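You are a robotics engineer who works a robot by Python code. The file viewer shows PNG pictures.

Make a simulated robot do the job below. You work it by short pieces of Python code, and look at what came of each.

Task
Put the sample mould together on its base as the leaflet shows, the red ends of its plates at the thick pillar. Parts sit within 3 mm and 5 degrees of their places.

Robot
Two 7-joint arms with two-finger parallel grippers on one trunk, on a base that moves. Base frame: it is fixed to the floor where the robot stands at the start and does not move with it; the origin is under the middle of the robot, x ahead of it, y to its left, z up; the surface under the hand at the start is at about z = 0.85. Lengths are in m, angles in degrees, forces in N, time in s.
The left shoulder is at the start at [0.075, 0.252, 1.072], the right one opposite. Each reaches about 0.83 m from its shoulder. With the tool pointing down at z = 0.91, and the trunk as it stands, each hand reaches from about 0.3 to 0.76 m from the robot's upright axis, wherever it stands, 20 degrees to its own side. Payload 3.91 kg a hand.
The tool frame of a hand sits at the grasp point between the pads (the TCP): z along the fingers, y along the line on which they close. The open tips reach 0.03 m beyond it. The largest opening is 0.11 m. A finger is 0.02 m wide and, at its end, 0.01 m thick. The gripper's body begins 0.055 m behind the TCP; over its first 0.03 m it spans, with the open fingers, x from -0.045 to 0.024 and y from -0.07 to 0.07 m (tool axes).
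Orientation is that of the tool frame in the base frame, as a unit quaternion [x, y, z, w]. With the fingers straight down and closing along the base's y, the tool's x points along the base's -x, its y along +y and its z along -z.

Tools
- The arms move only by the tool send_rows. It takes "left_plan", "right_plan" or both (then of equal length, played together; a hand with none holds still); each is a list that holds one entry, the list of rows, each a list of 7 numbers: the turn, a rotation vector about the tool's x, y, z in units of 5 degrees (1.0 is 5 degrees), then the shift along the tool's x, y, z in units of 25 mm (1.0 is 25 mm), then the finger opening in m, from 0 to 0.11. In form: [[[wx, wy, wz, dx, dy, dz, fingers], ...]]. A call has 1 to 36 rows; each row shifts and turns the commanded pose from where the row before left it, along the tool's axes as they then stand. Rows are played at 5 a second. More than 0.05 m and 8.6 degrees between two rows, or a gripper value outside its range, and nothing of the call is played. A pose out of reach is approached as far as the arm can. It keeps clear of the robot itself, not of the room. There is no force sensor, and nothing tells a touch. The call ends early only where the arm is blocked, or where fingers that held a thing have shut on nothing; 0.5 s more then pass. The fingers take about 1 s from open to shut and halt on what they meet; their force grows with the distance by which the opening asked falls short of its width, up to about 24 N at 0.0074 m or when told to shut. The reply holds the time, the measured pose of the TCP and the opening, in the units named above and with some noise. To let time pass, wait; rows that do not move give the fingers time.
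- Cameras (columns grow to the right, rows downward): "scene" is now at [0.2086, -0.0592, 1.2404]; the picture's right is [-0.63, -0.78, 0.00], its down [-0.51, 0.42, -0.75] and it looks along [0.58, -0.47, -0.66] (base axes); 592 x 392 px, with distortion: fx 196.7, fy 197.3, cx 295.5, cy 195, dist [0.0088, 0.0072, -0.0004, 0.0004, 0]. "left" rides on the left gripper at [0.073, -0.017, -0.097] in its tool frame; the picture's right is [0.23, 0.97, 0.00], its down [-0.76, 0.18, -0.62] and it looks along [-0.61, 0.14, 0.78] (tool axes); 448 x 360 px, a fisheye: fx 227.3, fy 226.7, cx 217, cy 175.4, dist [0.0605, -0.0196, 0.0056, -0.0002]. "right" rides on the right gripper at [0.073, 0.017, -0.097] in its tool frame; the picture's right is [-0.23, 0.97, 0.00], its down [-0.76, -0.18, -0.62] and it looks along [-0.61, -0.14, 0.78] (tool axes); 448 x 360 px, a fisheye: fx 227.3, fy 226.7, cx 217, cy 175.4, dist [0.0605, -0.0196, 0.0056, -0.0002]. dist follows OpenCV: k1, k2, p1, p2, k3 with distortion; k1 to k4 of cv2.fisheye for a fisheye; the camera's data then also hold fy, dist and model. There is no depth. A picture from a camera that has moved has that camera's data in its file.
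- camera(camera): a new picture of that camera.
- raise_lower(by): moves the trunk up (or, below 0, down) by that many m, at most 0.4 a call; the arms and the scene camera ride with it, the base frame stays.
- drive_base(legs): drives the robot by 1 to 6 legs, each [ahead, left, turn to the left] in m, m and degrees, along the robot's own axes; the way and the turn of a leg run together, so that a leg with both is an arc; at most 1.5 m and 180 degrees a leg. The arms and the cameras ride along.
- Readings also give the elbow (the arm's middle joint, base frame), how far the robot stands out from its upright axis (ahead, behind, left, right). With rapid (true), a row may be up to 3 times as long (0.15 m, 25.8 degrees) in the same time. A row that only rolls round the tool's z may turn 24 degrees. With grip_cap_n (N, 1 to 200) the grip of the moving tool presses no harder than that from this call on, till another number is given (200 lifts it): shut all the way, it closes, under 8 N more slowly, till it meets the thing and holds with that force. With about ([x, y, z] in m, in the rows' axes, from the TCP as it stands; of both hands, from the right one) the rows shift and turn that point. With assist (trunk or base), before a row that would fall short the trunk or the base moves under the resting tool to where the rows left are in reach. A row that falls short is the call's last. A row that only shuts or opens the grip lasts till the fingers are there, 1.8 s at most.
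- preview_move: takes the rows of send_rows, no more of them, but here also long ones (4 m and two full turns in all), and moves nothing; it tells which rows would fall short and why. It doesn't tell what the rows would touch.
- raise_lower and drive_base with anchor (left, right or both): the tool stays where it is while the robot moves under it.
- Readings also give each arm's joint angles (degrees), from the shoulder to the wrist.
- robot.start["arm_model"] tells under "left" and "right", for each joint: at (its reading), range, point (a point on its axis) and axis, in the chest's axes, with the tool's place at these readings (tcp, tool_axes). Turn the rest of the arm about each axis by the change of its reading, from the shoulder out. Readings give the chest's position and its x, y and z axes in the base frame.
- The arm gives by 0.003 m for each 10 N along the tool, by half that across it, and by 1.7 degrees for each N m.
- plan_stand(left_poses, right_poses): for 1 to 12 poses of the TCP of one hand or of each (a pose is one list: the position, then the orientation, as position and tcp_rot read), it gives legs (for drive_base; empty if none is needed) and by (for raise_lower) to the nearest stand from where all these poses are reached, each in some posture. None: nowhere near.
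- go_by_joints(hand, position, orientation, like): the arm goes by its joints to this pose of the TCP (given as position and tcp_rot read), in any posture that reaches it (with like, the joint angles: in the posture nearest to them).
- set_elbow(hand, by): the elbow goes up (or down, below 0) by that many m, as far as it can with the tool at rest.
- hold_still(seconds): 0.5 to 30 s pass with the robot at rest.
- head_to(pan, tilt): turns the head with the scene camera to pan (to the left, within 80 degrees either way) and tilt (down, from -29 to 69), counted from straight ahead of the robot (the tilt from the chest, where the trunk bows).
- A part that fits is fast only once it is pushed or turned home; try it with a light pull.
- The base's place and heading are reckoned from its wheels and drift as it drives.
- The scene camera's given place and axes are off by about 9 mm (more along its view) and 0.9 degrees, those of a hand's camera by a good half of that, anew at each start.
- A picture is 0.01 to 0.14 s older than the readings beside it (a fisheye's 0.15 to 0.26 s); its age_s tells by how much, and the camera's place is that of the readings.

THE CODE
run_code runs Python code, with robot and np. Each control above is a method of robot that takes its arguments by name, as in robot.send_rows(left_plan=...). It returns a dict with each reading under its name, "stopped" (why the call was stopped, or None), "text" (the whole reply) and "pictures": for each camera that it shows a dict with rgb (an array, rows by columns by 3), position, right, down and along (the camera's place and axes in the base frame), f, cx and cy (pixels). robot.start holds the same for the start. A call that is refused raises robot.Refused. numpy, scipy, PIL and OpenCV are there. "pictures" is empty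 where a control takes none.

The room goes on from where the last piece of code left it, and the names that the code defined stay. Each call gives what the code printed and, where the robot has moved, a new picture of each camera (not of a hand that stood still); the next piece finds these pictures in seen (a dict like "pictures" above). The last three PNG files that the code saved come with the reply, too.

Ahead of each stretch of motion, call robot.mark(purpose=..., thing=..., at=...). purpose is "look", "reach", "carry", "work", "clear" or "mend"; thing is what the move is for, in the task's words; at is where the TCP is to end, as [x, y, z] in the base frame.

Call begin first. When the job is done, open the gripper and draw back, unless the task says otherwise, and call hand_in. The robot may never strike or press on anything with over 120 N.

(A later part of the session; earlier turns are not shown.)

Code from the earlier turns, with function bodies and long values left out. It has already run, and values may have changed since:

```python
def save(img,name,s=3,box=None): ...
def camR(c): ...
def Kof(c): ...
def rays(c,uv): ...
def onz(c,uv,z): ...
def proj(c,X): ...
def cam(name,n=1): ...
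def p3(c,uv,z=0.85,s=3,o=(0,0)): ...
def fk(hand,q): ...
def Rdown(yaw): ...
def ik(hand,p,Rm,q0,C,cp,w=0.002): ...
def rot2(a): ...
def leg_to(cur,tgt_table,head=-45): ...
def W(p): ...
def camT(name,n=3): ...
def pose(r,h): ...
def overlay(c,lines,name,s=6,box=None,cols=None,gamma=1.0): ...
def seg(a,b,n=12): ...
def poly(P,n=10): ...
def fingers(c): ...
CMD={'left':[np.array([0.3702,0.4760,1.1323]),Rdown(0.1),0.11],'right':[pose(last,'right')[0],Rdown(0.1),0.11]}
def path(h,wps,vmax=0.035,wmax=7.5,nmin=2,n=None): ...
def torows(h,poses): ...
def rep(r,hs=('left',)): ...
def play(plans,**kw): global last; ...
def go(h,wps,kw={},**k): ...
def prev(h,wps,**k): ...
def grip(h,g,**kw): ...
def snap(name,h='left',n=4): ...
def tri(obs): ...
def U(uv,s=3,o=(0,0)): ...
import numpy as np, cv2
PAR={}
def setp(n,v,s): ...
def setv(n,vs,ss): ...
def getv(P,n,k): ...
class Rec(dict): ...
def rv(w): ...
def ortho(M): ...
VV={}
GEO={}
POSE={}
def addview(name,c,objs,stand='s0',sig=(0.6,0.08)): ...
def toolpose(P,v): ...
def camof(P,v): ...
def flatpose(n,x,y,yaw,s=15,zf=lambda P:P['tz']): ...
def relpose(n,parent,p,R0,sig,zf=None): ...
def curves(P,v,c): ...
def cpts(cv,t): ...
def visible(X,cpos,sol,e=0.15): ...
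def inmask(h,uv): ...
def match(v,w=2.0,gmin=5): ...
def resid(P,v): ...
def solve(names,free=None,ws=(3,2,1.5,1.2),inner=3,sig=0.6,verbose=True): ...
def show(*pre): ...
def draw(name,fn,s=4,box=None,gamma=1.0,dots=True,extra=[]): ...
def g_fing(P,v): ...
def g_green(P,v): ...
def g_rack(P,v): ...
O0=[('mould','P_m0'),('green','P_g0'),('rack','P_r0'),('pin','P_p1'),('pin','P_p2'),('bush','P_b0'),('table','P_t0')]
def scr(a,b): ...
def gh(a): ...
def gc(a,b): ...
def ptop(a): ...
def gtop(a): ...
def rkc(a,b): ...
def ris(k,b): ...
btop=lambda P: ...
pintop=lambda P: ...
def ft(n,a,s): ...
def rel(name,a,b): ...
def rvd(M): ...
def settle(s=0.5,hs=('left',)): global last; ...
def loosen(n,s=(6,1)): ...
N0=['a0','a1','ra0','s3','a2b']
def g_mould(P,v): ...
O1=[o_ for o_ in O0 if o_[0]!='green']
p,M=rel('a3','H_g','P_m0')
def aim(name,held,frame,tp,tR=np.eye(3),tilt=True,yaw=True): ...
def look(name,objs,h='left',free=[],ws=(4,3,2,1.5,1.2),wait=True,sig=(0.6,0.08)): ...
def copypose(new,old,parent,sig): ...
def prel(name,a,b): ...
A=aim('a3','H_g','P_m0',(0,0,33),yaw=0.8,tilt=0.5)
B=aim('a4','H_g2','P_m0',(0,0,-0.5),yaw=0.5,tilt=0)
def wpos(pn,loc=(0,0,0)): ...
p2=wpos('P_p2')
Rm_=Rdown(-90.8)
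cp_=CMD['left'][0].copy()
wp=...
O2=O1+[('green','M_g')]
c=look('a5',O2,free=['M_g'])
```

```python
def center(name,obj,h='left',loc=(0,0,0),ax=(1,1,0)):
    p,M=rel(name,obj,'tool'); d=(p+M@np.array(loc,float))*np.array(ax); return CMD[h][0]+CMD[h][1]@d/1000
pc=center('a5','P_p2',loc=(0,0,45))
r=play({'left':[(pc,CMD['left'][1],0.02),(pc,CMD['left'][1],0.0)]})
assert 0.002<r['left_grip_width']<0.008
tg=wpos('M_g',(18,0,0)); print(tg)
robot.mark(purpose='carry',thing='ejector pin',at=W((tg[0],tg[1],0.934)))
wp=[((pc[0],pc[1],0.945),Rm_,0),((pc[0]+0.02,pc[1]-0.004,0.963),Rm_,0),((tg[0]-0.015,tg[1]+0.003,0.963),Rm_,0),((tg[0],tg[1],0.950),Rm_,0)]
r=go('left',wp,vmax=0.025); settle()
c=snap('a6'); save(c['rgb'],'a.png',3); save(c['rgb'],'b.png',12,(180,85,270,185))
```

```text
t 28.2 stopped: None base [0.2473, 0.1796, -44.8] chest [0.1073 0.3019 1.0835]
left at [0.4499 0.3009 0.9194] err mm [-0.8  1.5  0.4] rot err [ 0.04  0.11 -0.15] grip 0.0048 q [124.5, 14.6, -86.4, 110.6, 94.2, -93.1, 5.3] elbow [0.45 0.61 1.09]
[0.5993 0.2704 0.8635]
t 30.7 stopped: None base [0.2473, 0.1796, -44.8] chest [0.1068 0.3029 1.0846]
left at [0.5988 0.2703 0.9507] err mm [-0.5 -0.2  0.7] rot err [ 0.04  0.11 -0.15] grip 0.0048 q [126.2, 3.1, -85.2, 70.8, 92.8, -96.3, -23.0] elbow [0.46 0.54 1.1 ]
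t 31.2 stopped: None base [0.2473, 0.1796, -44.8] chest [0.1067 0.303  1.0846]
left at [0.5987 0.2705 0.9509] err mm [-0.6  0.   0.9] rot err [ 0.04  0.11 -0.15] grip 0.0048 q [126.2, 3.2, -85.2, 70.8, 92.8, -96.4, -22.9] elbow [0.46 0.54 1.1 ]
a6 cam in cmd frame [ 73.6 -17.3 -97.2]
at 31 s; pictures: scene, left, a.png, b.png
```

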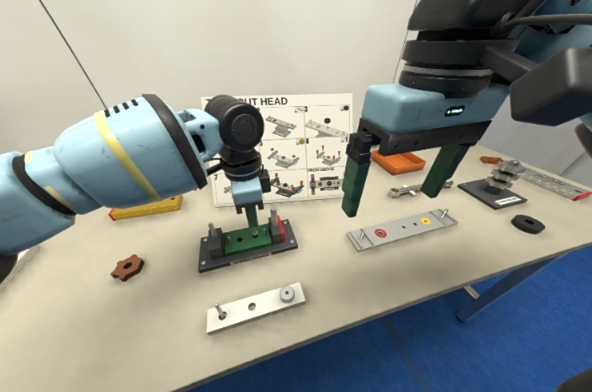

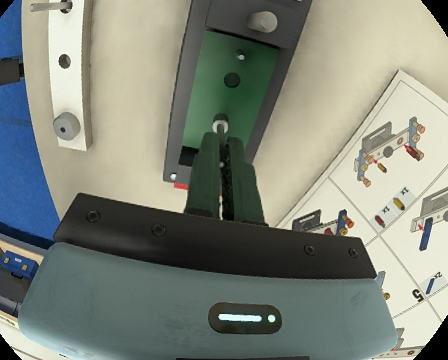

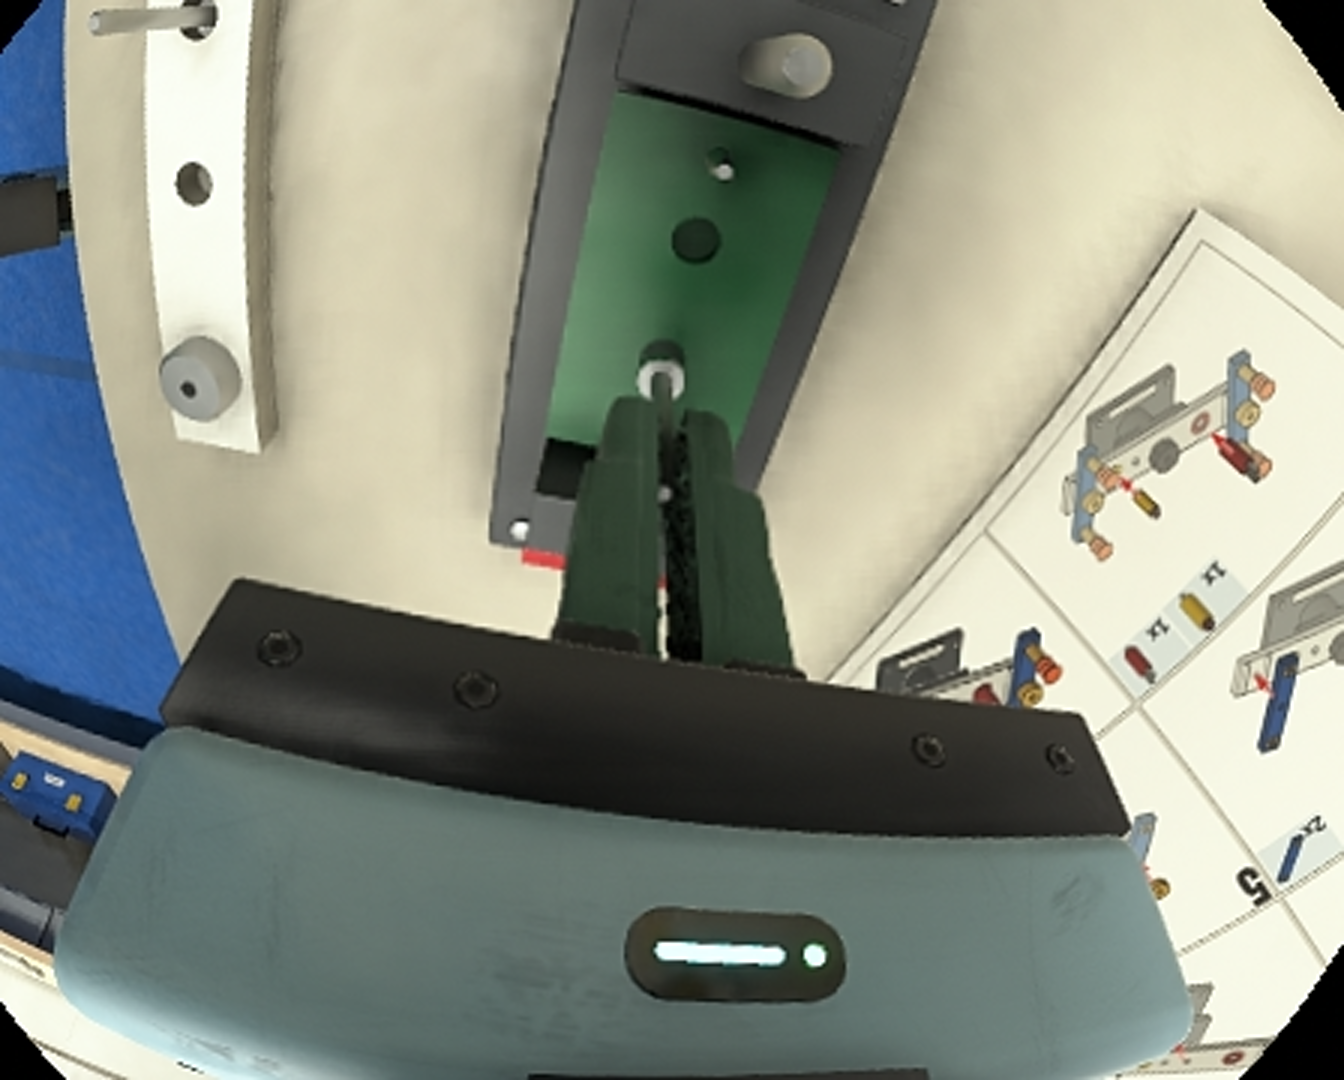

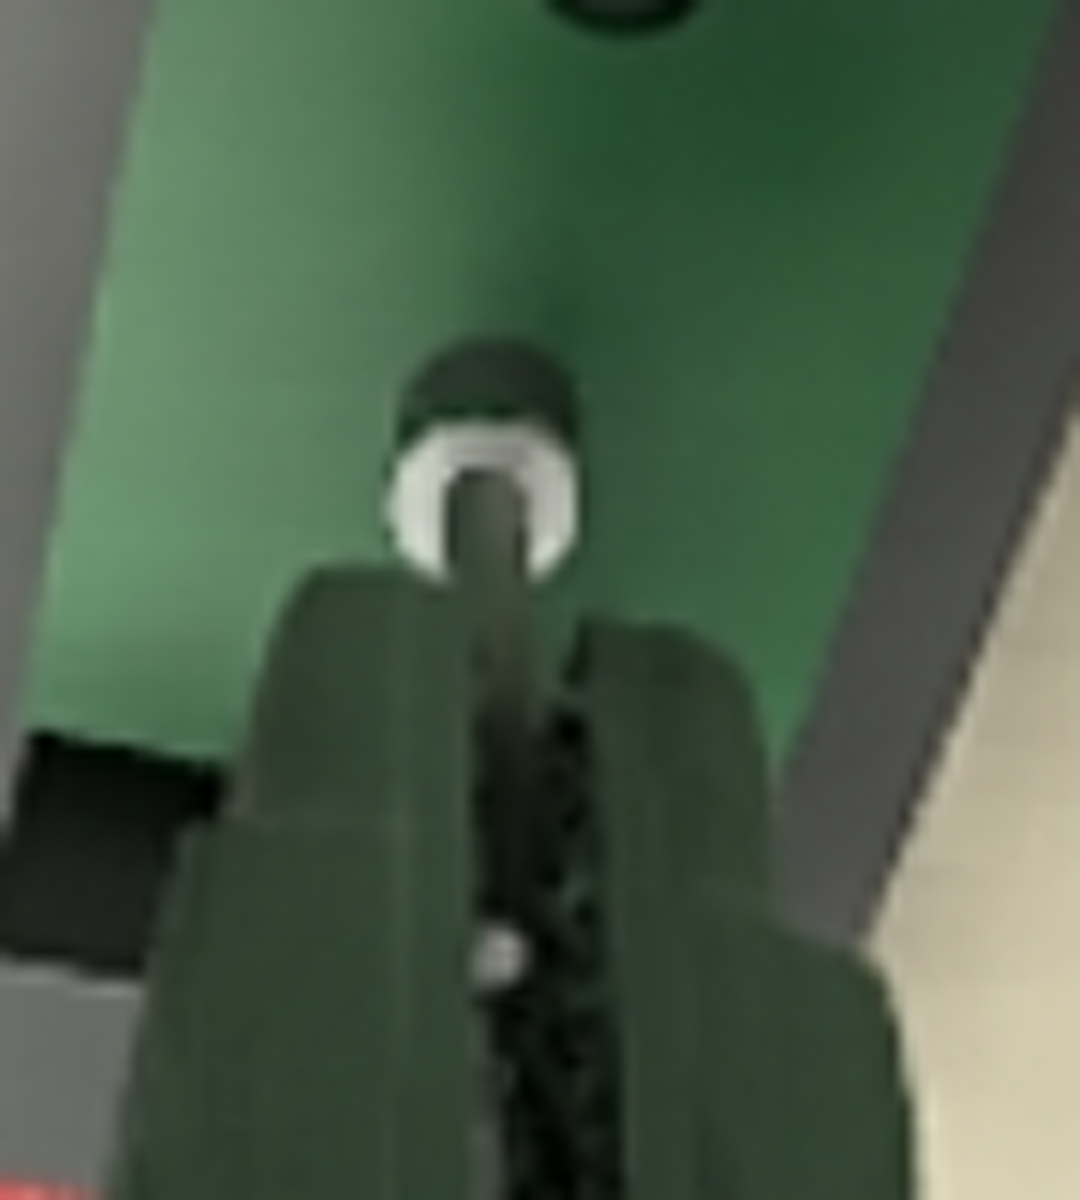

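```python
setp('pin.hr',6,0.7); setp('pin.hz',6,4)
GEO['pinh']=lambda P,v:[('cyl','s',0,0,P['pin.r'],P['pin.hz'],P['pin.H']-1,'vb'),('cir','t',0,0,P['pin.r']-P['pin.ch'],P['pin.H']),('cyl','h',0,0,P['pin.hr'],P['pin.hz']-5,P['pin.hz'],'t')]
p,M=rel('a5','P_p2','tool'); p[:2]-=(p+M@np.array([0,0,45]))[:2]
relpose('H_p','tool',p,M,[0.4,0.4,0.4,0.4,0.4,0])
O3=[o_ for o_ in O2 if o_[1]!='P_p2']
addview('a6',c,O3+[('pinh','H_p')])
VV['a6']['clicks']=[('H_p',lambda P:(0,0,P['pin.hz']),U((484,505),12,(180,85)),0.7),('H_p',pintop,U((498,955),12,(180,85)),0.7)]
cs=snap('s6','scene'); addview('s6',cs,O3+[('pinh','H_p_s6')],sig=(1.5,0.2)); POSE['H_p_s6']=lambda P,v:POSE['H_p'](P,VV['a6'])
solve(['a6','s6'],free=['v_a6','v_s6','pin.h'],ws=(0,3,2,1.5))
N0=['a0','a1','ra0','s3','a2b','a3','a4','a5','a6','s6']
solve(N0,ws=(2,1.5,1.2,1.2))
show('he_left','tz','gr.','m.','pin','P_m0','M_g','v_a6','H_p'); prel('a6','H_p','M_g')
draw('a6','a.png',6,(150,0,330,200),gamma=0.7); draw('s6','b.png',12,(195,200,305,280),gamma=0.7,dots=False)
```

```text
a6:549/0.18 s6:509/0.12
a0:570/0.14 a1:604/0.15 ra0:634/0.14 s3:683/0.12 a2b:508/0.12 a3:740/0.11 a4:672/0.12 a5:698/0.11 a6:545/0.13 s6:503/0.12
he_left.0=5.61(0.23)  he_left.1=-3.41(0.18)  he_left.2=-7.30(0.44)  he_left.3=0.35(0.04)  he_left.4=0.02(0.05)  he_left.5=-0.42(0.07)
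tz=850.42(0.54)
gr.L=50.92(0.10)  gr.W=29.01(0.06)  gr.T=11.28(0.13)  gr.hr=3.21(0.05)  gr.cx=17.91(0.06)  gr.cr=6.38(0.04)
m.L=109.24(0.17)  m.W=44.42(0.08)  m.T=12.40(0.14)  m.r0=54.98(0.11)  m.r1=81.58(0.14)  m.rW=28.83(0.07)  m.rH=36.11(0.13)  m.px=65.77(0.12)  m.pr1=4.97(0.04)  m.pr2=7.41(0.20)  m.pH=82.75(0.28)  m.gx=39.95(0.09)  m.gr=2.84(0.17)  m.gH=28.03(0.87)  m.sx=97.63(0.17)  m.sy=32.00(0.11)  m.sr=4.13(0.06)  m.sH=2.94(0.15)  m.red=0.01(1.50)  m.ch=2.01(0.06)
pin.r=2.96(0.03)  pin.H=55.72(0.24)  pin.ch=1.20(0.09)  pin.hr=6.30(0.14)  pin.hz=3.80(0.75)
P_m0.0=599.32(0.30)  P_m0.1=288.27(0.30)  P_m0.2=-90.75(0.08)
M_g.0=-0.31(0.12)  M_g.1=-0.12(0.11)  M_g.2=1.04(0.20)  M_g.3=0.01(0.18)  M_g.4=-0.03(0.19)  M_g.5=-0.21(0.17)
v_a6.0=-0.14(0.30)  v_a6.1=-0.24(0.28)  v_a6.2=-0.61(0.28)  v_a6.3=0.01(0.06)  v_a6.4=0.03(0.06)  v_a6.5=0.06(0.04)
H_p.0=-0.08(0.32)  H_p.1=0.00(0.15)  H_p.2=65.22(0.37)  H_p.3=0.15(0.26)  H_p.4=0.03(0.34)  H_p.5=0.00(0.00)
H_p in M_g [18.24 -0.34 20.89] [-0.14  0.07  0.36]
at 31 s; pictures: a.png, b.png
```

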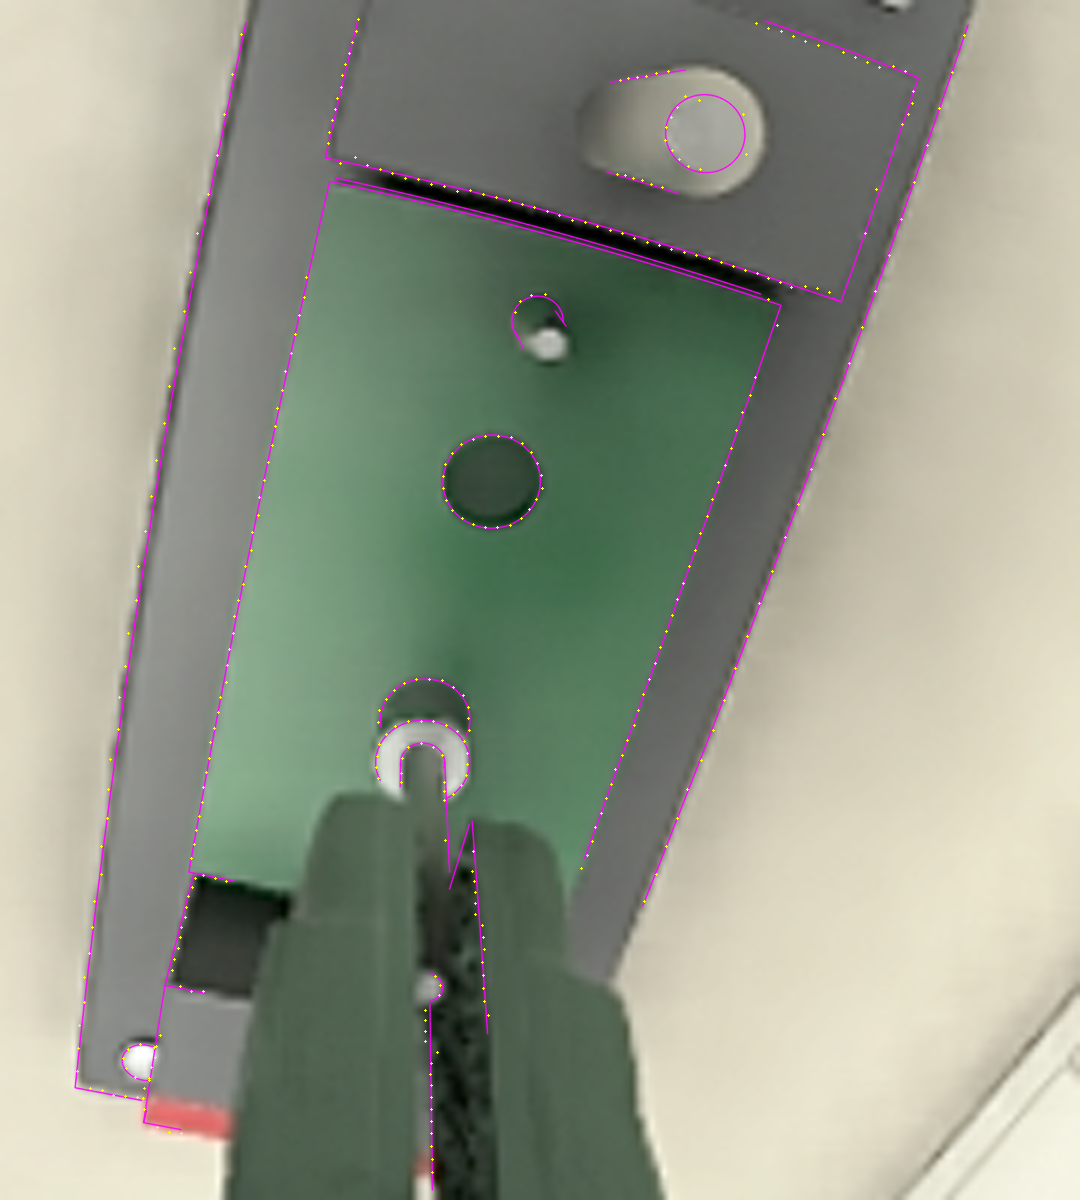

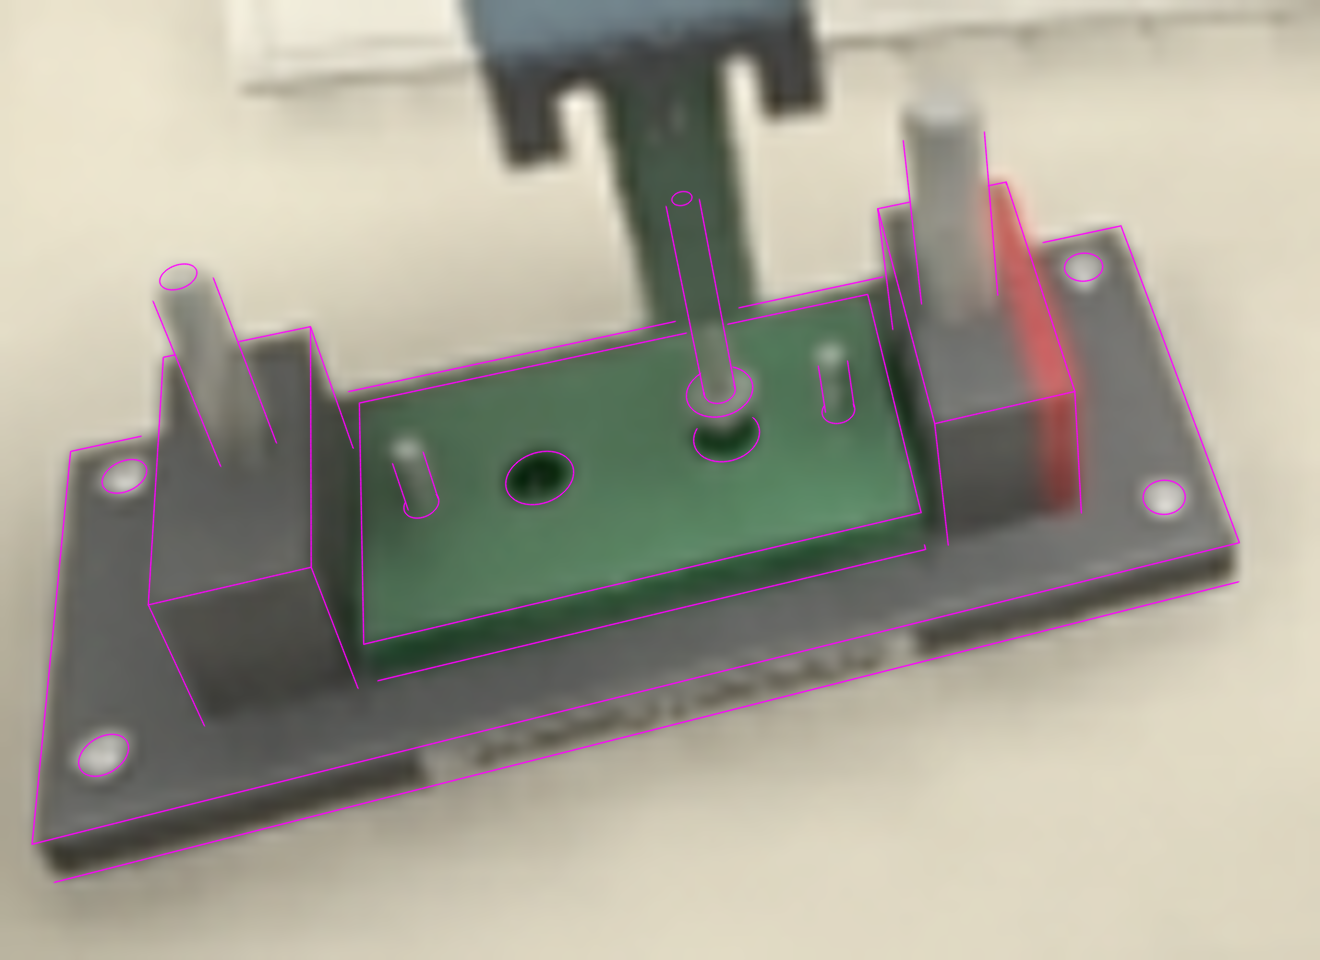

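```python
A=aim('a6','H_p','M_g',(17.95,0,18.5),yaw=0,tilt=0); B=aim('a6','H_p','M_g',(17.95,0,6.8),yaw=0,tilt=0)
r=go('left',[A+(0,),B+(0,)],vmax=0.004)
copypose('H_p2','H_p','tool',[0.3,0.2,3,0.3,0.5,0])
c=look('a7',O3+[('pinh','H_p2')],free=['H_p2']); show('H_p2'); prel('a7','H_p2','M_g')
draw('a7','a.png',6,(150,0,330,200),gamma=0.7,dots=False); save(c['rgb'],'b.png',12,(180,85,270,185))
```

```text
t 32.4 stopped: None base [0.2473, 0.1796, -44.8] chest [0.1067 0.303  1.0846]
left at [0.599  0.2722 0.9377] err mm [-0.6  1.5  1.8] rot err [ 0.15  0.06 -0.15] grip 0.0048 q [124.9, 3.4, -85.7, 71.4, 91.8, -95.4, -22.8] elbow [0.46 0.54 1.1 ]
t 32.9 stopped: None base [0.2473, 0.1796, -44.8] chest [0.1067 0.303  1.0846]
left at [0.5991 0.2722 0.9377] err mm [-0.6  1.5  1.8] rot err [ 0.04  0.11 -0.15] grip 0.0048 q [124.9, 3.4, -85.7, 71.4, 91.8, -95.4, -22.8] elbow [0.46 0.54 1.1 ]
a7 cam in cmd frame [ 73.9 -17.8 -98.6]
a7:540/0.15
v_a7.0=-0.18(0.07)  v_a7.1=-0.92(0.06)  v_a7.2=-0.78(0.12)  v_a7.3=-0.04(0.05)  v_a7.4=0.02(0.04)  v_a7.5=0.07(0.03)
H_p2.0=-0.12(0.28)  H_p2.1=-0.03(0.13)  H_p2.2=65.13(0.71)  H_p2.3=-0.05(0.23)  H_p2.4=0.03(0.39)  H_p2.5=0.00(0.00)
H_p2 in M_g [17.7  -0.31  7.81] [-0.08  0.11  0.36]
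at 33 s; pictures: scene, left, a.png, b.png
```

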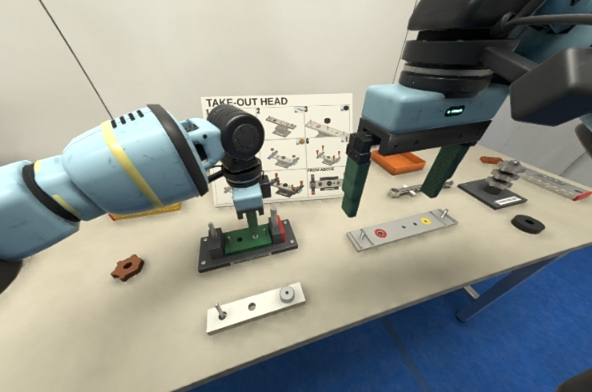

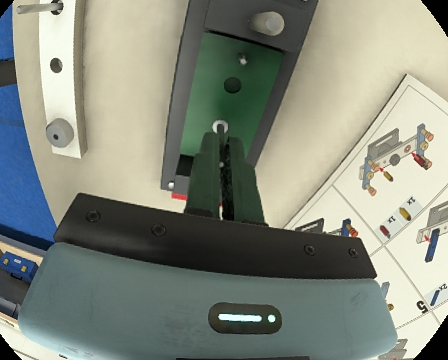

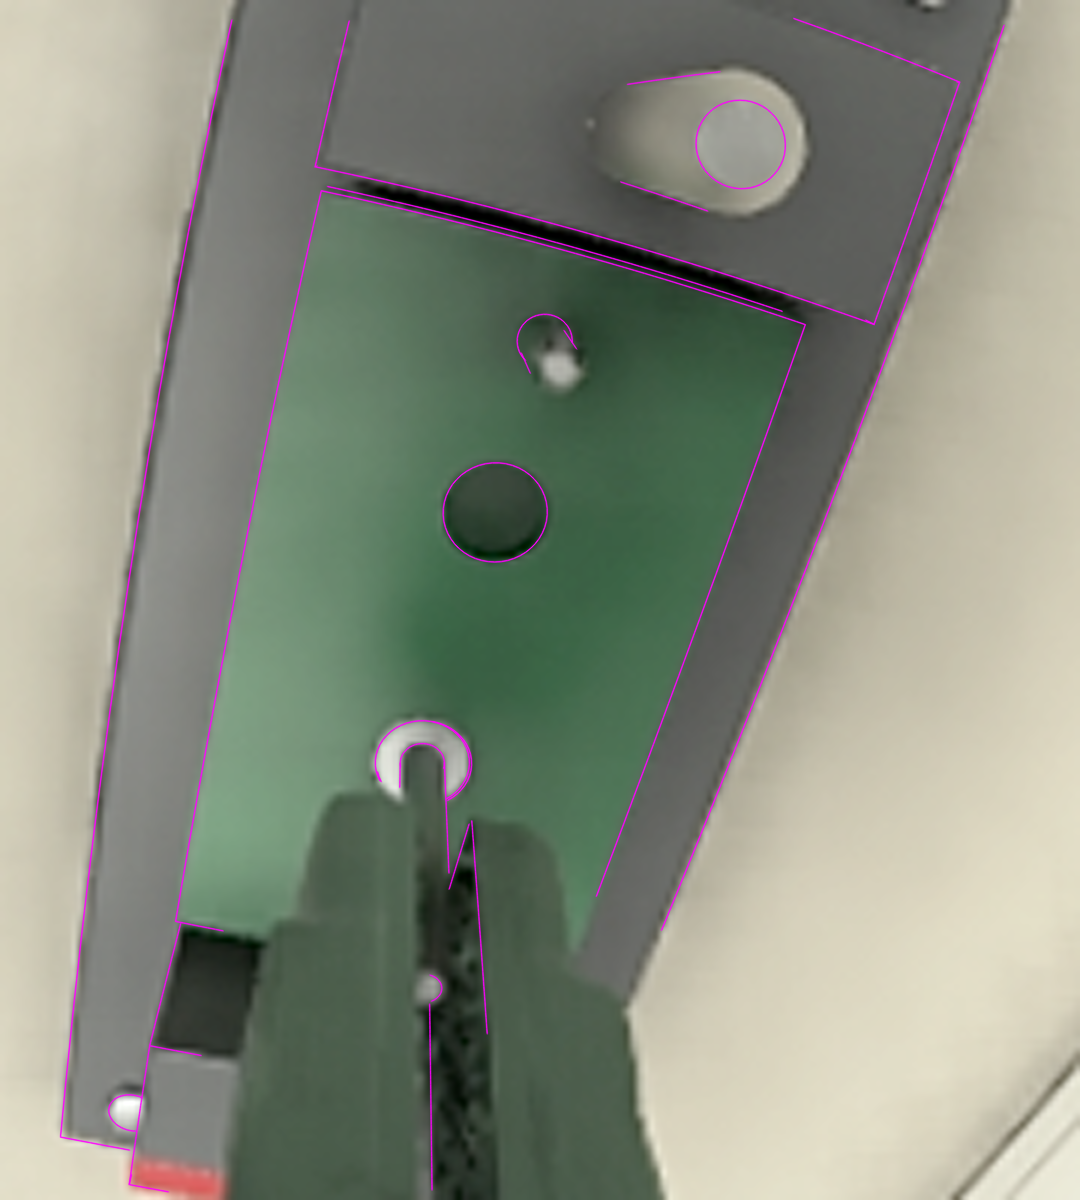

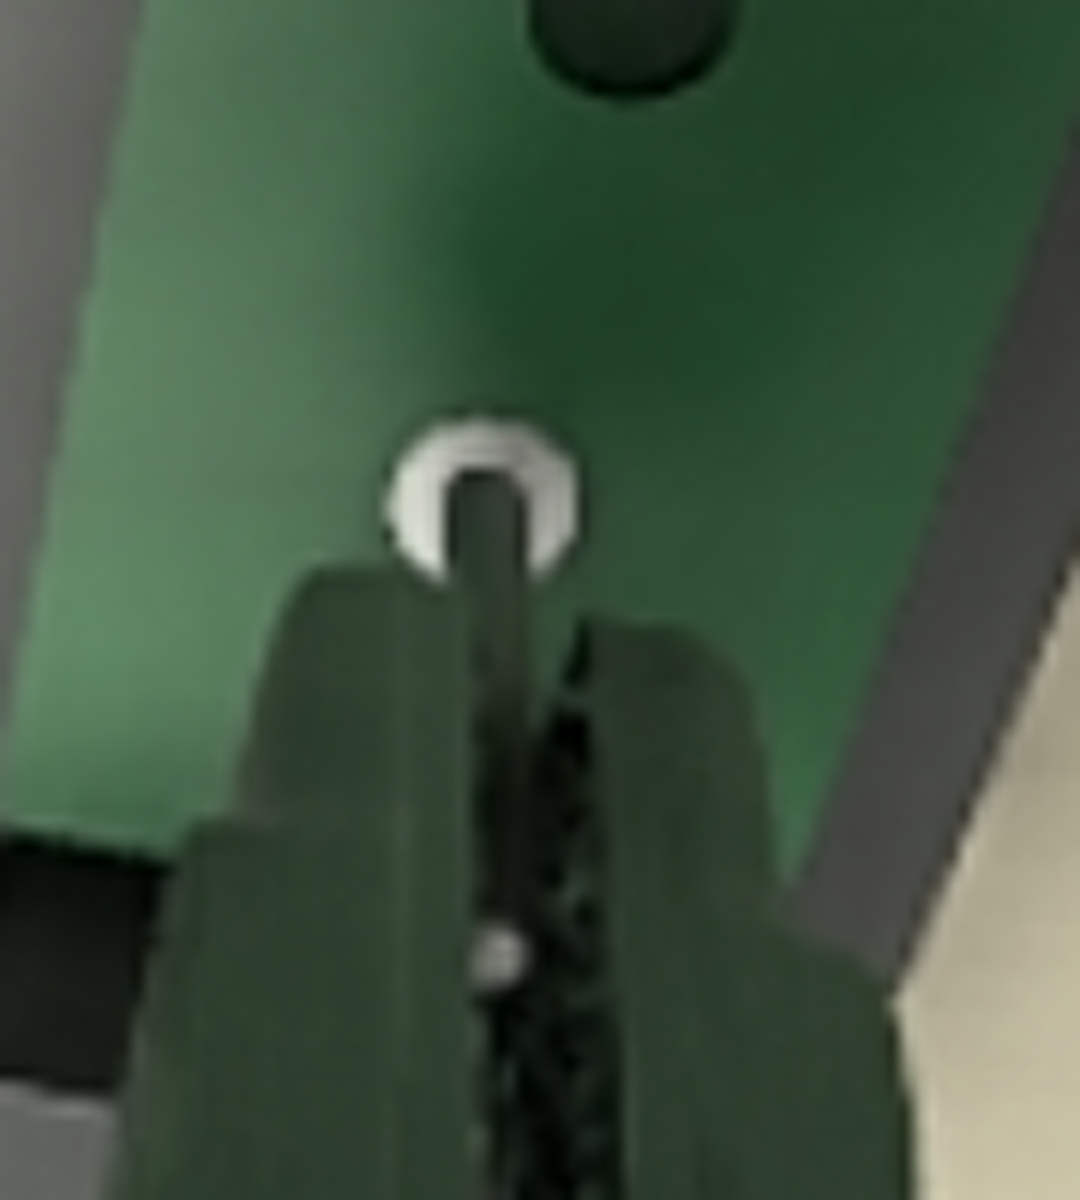

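```python
cp_=CMD['left'][0].copy()
robot.mark(purpose='clear',thing='ejector pin',at=W((cp_[0],cp_[1]+0.01,0.97)))
r=grip('left',0.03)
p1=wpos('P_p1')+np.array([0.0006,-0.0006,0]); print(p1)
robot.mark(purpose='reach',thing='ejector pin',at=W((p1[0],p1[1],0.919)))
wp=[((cp_[0],cp_[1]+0.014,0.966),Rm_,0.03),((cp_[0]-0.03,cp_[1]+0.034,0.976),Rm_,0.03),((p1[0]+0.012,p1[1]-0.004,0.961),Rm_,0.03),((p1[0],p1[1],0.944),Rm_,0.03),((p1[0],p1[1],0.919),Rm_,0.03)]
r=go('left',wp,vmax=0.026)
relpose('M_p2','M_g',(17.95,0,7.6),np.eye(3),[0.5,0.5,1.5,1,1,0])
O4=O3+[('pin','M_p2')]
c=look('a8',O4,free=['M_p2']); show('M_p2'); prel('a8','P_p1','tool')
draw('a8','a.png',4,(0,0,448,260),gamma=0.8)
```

```text
t 33.5 stopped: None base [0.2473, 0.1796, -44.8] chest [0.1067 0.303  1.0846]
left at [0.5991 0.2722 0.9377] err mm [-0.6  1.5  1.8] rot err [ 0.04  0.11 -0.15] grip 0.0298 q [124.9, 3.4, -85.7, 71.4, 91.8, -95.4, -22.8] elbow [0.46 0.54 1.1 ]
[0.4513 0.3491 0.8544]
t 36.1 stopped: None base [0.2473, 0.1796, -44.8] chest [0.1069 0.3009 1.0814]
left at [0.4504 0.3504 0.9202] err mm [-1.   1.3  1.2] rot err [ 0.19  0.17 -0.15] grip 0.0298 q [123.9, 23.2, -85.4, 117.0, 94.4, -94.0, 3.1] elbow [0.44 0.66 1.09]
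t 36.6 stopped: None base [0.2473, 0.1796, -44.8] chest [0.1069 0.3009 1.0814]
left at [0.4505 0.3504 0.9206] err mm [-0.8  1.3  1.6] rot err [ 0.04  0.11 -0.15] grip 0.0298 q [124.0, 23.2, -85.4, 116.9, 94.4, -94.0, 3.0] elbow [0.44 0.66 1.09]
a8 cam in cmd frame [ 74.6 -18.7 -98.4]
a8:591/0.13
v_a8.0=0.74(0.07)  v_a8.1=-1.21(0.10)  v_a8.2=-0.99(0.16)  v_a8.3=-0.02(0.05)  v_a8.4=0.07(0.05)  v_a8.5=-0.06(0.04)
M_p2.0=17.95(0.50)  M_p2.1=0.00(0.50)  M_p2.2=7.60(1.50)  M_p2.3=0.00(1.00)  M_p2.4=0.00(1.00)  M_p2.5=0.00(0.00)
P_p1 in tool [ 0.28  0.03 65.05] [  0.28 179.97  -0.19]
at 37 s; pictures: scene, left, a.png
```

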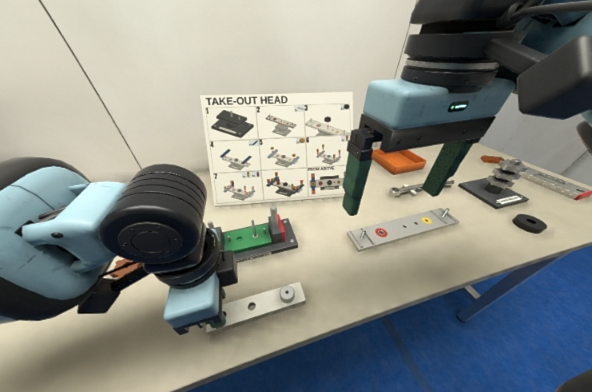

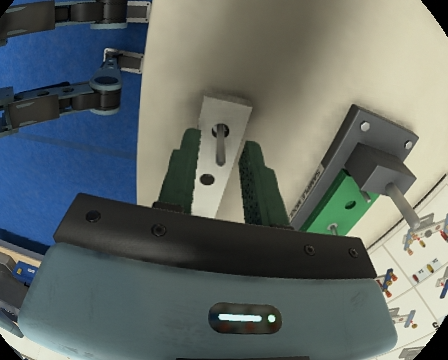

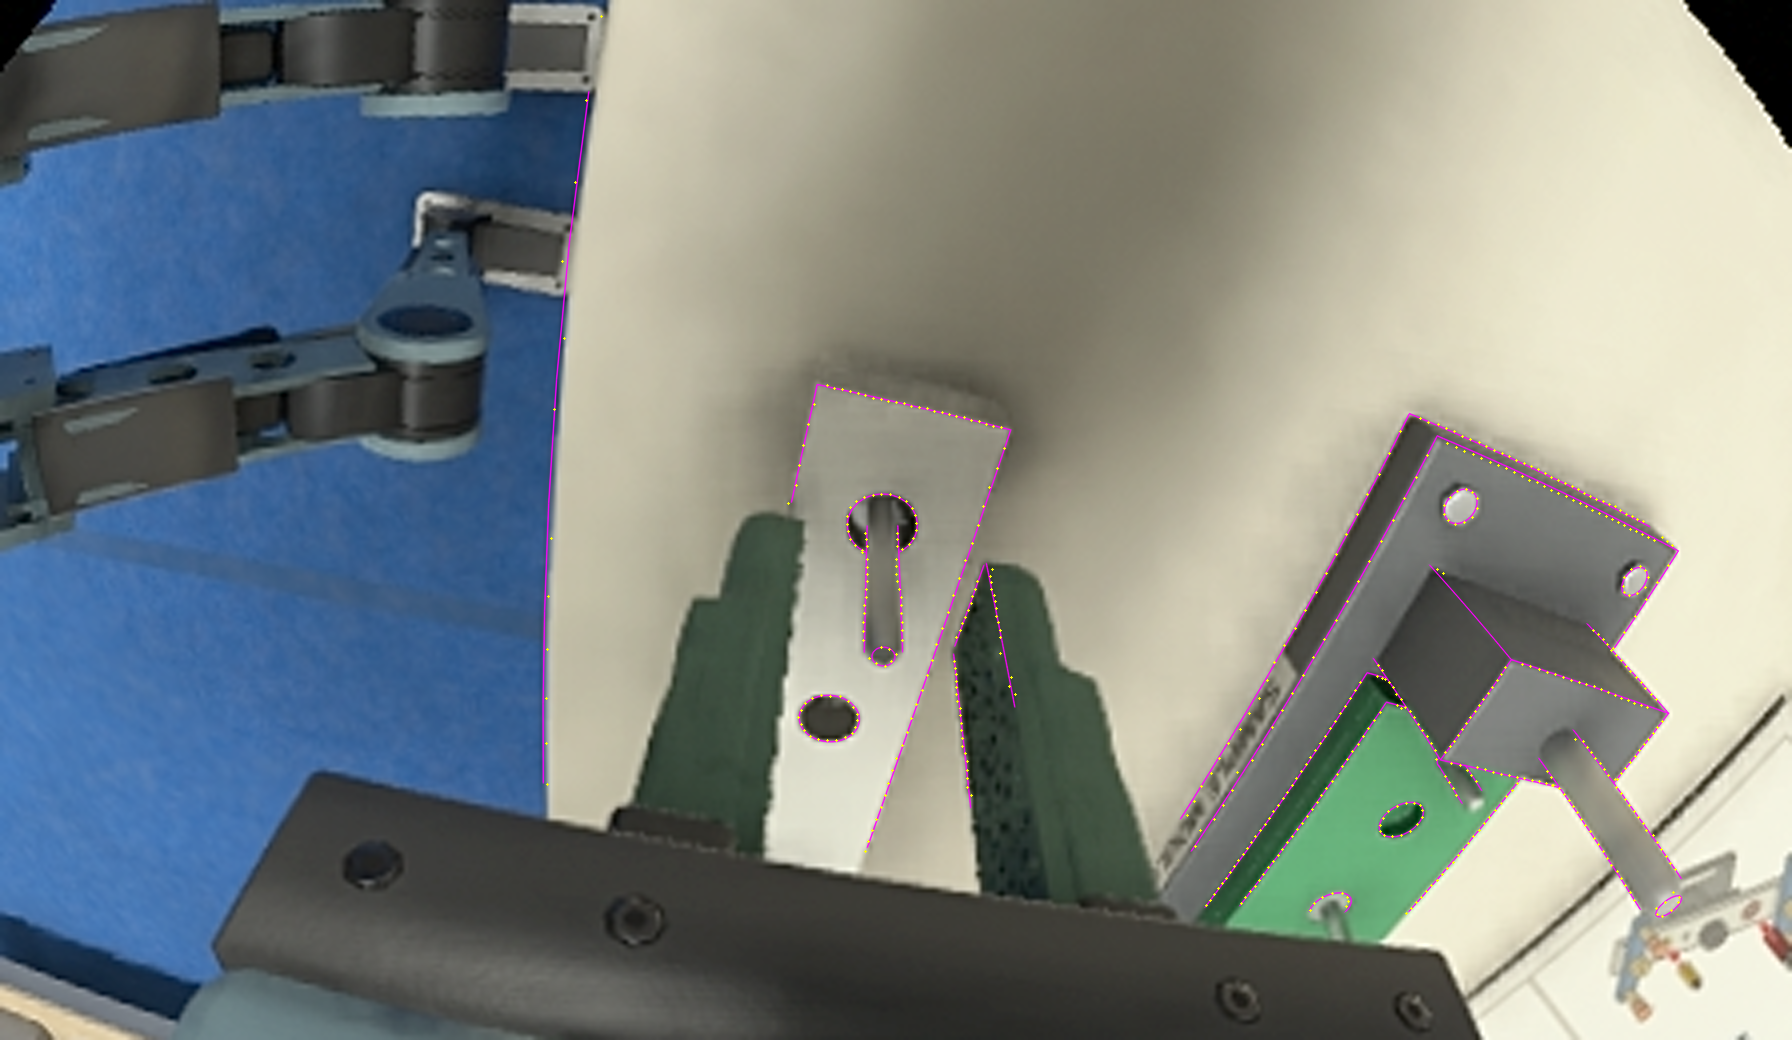

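```python
r=grip('left',0.0)
assert 0.002<r['left_grip_width']<0.008
pc=CMD['left'][0].copy(); tg=wpos('M_g',(-18,0,0))+np.array([0.0007,0,0]); print(tg)
robot.mark(purpose='carry',thing='ejector pin',at=W((tg[0],tg[1],0.936)))
wp=[((pc[0],pc[1],0.945),Rm_,0),((pc[0]+0.02,pc[1]-0.009,0.963),Rm_,0),((tg[0]-0.025,tg[1]+0.002,0.963),Rm_,0),((tg[0],tg[1],0.949),Rm_,0)]
r=go('left',wp,vmax=0.025)
p,M=rel('a8','P_p1','tool'); p[1]=0
relpose('H_p3','tool',p,M,[0.4,0.4,0.4,0.4,0.6,0])
O5=[o_ for o_ in O2 if o_[0]!='pin']+[('pin','M_p2')]
c=look('a9',O5+[('pinh','H_p3')],free=['H_p3','M_p2','M_g']); show('H_p3','M_p2','M_g'); prel('a9','H_p3','M_g')
draw('a9','a.png',6,(130,0,330,220),gamma=0.7)
```

```text
t 37.4 stopped: None base [0.2473, 0.1796, -44.8] chest [0.1069 0.3009 1.0814]
left at [0.4505 0.3504 0.9207] err mm [-0.8  1.3  1.7] rot err [ 0.04  0.11 -0.15] grip 0.0046 q [124.0, 23.2, -85.4, 116.9, 94.4, -94.0, 3.0] elbow [0.44 0.66 1.09]
[0.6002 0.3066 0.8638]
t 39.9 stopped: None base [0.2473, 0.1796, -44.8] chest [0.1072 0.3014 1.0837]
left at [0.5993 0.3067 0.9505] err mm [-0.9  0.1  1.5] rot err [ 0.04  0.11 -0.15] grip 0.0046 q [127.1, 9.3, -85.9, 76.5, 94.1, -96.1, -23.3] elbow [0.46 0.58 1.1 ]
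t 40.4 stopped: None base [0.2473, 0.1796, -44.8] chest [0.1072 0.3014 1.0837]
left at [0.5993 0.3067 0.9504] err mm [-0.9  0.1  1.4] rot err [ 0.04  0.11 -0.15] grip 0.0046 q [127.0, 9.3, -85.9, 76.5, 94.1, -96.1, -23.3] elbow [0.45 0.58 1.11]
a9 cam in cmd frame [ 72.8 -17.4 -98.4]
a9:598/0.16
v_a9.0=0.53(0.07)  v_a9.1=0.25(0.08)  v_a9.2=-0.12(0.14)  v_a9.3=-0.02(0.05)  v_a9.4=0.02(0.04)  v_a9.5=0.01(0.03)
H_p3.0=0.32(0.22)  H_p3.1=-0.07(0.13)  H_p3.2=65.10(0.36)  H_p3.3=0.03(0.27)  H_p3.4=-0.03(0.38)  H_p3.5=0.00(0.00)
M_p2.0=17.95(0.50)  M_p2.1=0.00(0.50)  M_p2.2=7.60(1.50)  M_p2.3=0.00(1.00)  M_p2.4=0.00(1.00)  M_p2.5=0.00(0.00)
M_g.0=0.05(0.47)  M_g.1=-0.18(0.14)  M_g.2=0.57(0.62)  M_g.3=-0.01(0.48)  M_g.4=-0.10(0.43)  M_g.5=-0.26(0.25)
H_p3 in M_g [-18.72   0.34  21.85] [ 0.02 -0.    0.27]
at 40 s; pictures: scene, left, a.png
```

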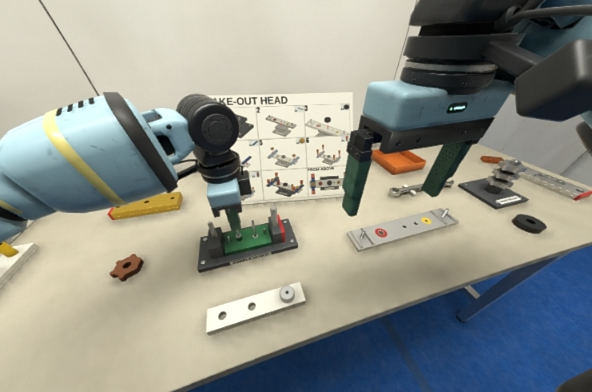

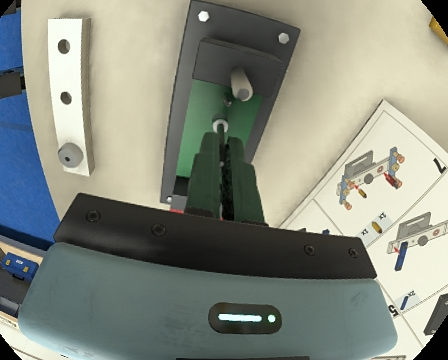

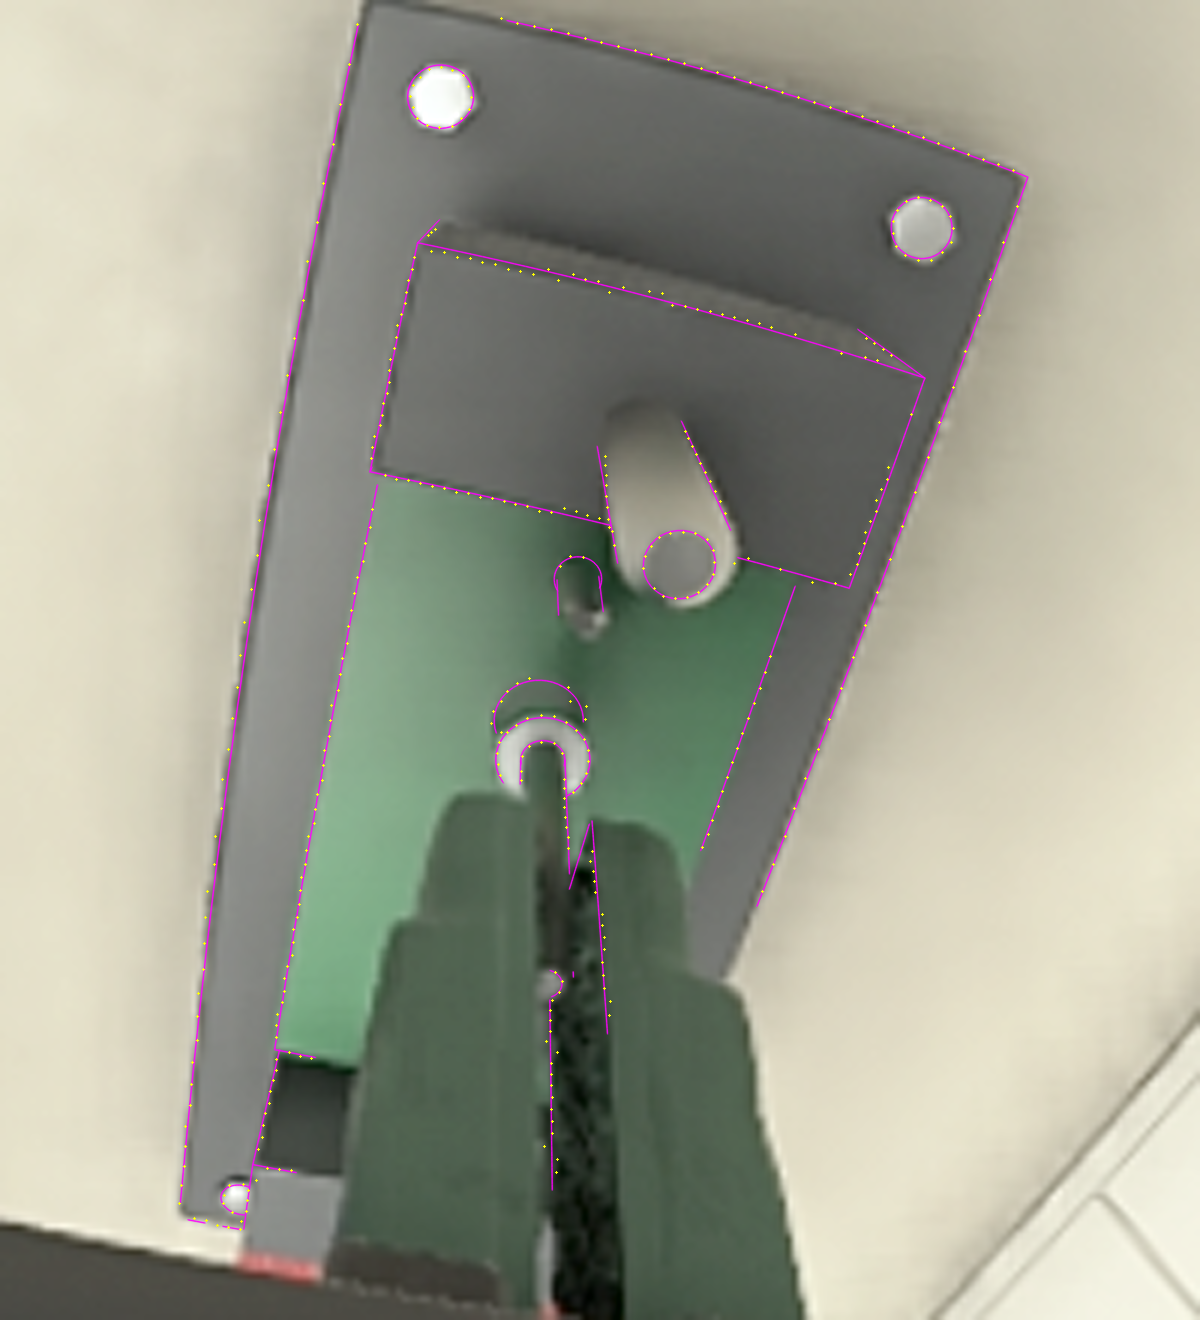

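```python
N0+=['a7','a8','a9']; solve(N0,ws=(1.5,1.2)); show('M_g','he_left'); prel('a9','H_p3','M_g')
A=aim('a9','H_p3','M_g',(-17.95,0,18.5),yaw=0,tilt=0); B=aim('a9','H_p3','M_g',(-17.95,0,6.8),yaw=0,tilt=0)
r=go('left',[A+(0,),B+(0,)],vmax=0.004)
copypose('H_p4','H_p3','tool',[0.3,0.2,3,0.3,0.5,0])
c=look('a10',O5+[('pinh','H_p4')],free=['H_p4']); show('H_p4'); prel('a10','H_p4','M_g')
save(c['rgb'],'b.png',12,(180,85,270,185))
def onzv(name,uv,z): return onz(camof(PAR,VV[name]),uv,z)[0]
for n,uv,z in [('blue corner near-left',(1110,563),858),('far-left',(1073,613),858),('hole',(1037,574),858),('hole',(1067,583),858),('hole',(1083,589),858),('cup1',(1060,493),905),('cup2',(1020,552),905),('rackend',(1032,421),866),('rackend2',(1070,437),866)]: print(n,onzv('a0',U(uv),z))
```

```text
a0:570/0.15 a1:603/0.15 ra0:635/0.15 s3:684/0.13 a2b:508/0.12 a3:742/0.12 a4:670/0.12 a5:701/0.11 a6:546/0.13 s6:505/0.13 a7:534/0.13 a8:591/0.12 a9:605/0.15
M_g.0=-0.32(0.10)  M_g.1=-0.13(0.07)  M_g.2=1.04(0.15)  M_g.3=0.03(0.16)  M_g.4=-0.03(0.15)  M_g.5=-0.21(0.12)
he_left.0=5.62(0.21)  he_left.1=-3.34(0.15)  he_left.2=-7.25(0.41)  he_left.3=0.35(0.04)  he_left.4=-0.00(0.04)  he_left.5=-0.39(0.07)
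H_p3 in M_g [-18.41   0.34  21.44] [-0.   -0.06  0.24]
t 41.6 stopped: None base [0.2473, 0.1796, -44.8] chest [0.1072 0.3014 1.0837]
left at [0.6005 0.3059 0.9353] err mm [ 0.6 -0.2  0.9] rot err [ 0.04  0.11 -0.15] grip 0.0046 q [125.7, 9.4, -86.4, 77.0, 93.0, -95.1, -23.0] elbow [0.45 0.58 1.1 ]
t 42.1 stopped: None base [0.2473, 0.1796, -44.8] chest [0.1071 0.3014 1.0837]
left at [0.6003 0.3059 0.9353] err mm [ 0.5 -0.2  0.9] rot err [ 0.04  0.11 -0.04] grip 0.0046 q [125.7, 9.4, -86.4, 77.0, 93.0, -95.1, -23.0] elbow [0.45 0.58 1.1 ]
a10 cam in cmd frame [ 73.  -18.3 -99.2]
a10:553/0.15
v_a10.0=-0.27(0.06)  v_a10.1=-0.08(0.07)  v_a10.2=0.86(0.13)  v_a10.3=0.03(0.05)  v_a10.4=0.05(0.04)  v_a10.5=-0.07(0.03)
H_p4.0=0.27(0.28)  H_p4.1=-0.03(0.13)  H_p4.2=64.93(0.76)  H_p4.3=0.01(0.23)  H_p4.4=-0.04(0.40)  H_p4.5=0.00(0.00)
H_p4 in M_g [-17.44  -0.26   7.89] [ 0.   -0.05  0.25]
blue corner near-left [529.7129 911.961  858.    ]
far-left [590.5413 913.8636 858.    ]
hole [557.0951 845.0541 858.    ]
hole [559.6505 882.109  858.    ]
hole [562.3171 904.092  858.    ]
cup1 [456.1636 770.4174 905.    ]
cup2 [508.8648 769.8991 905.    ]
rackend [428.8767 749.4093 866.    ]
rackend2 [431.103  786.4294 866.    ]
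at 42 s; pictures: scene, left, b.png
```

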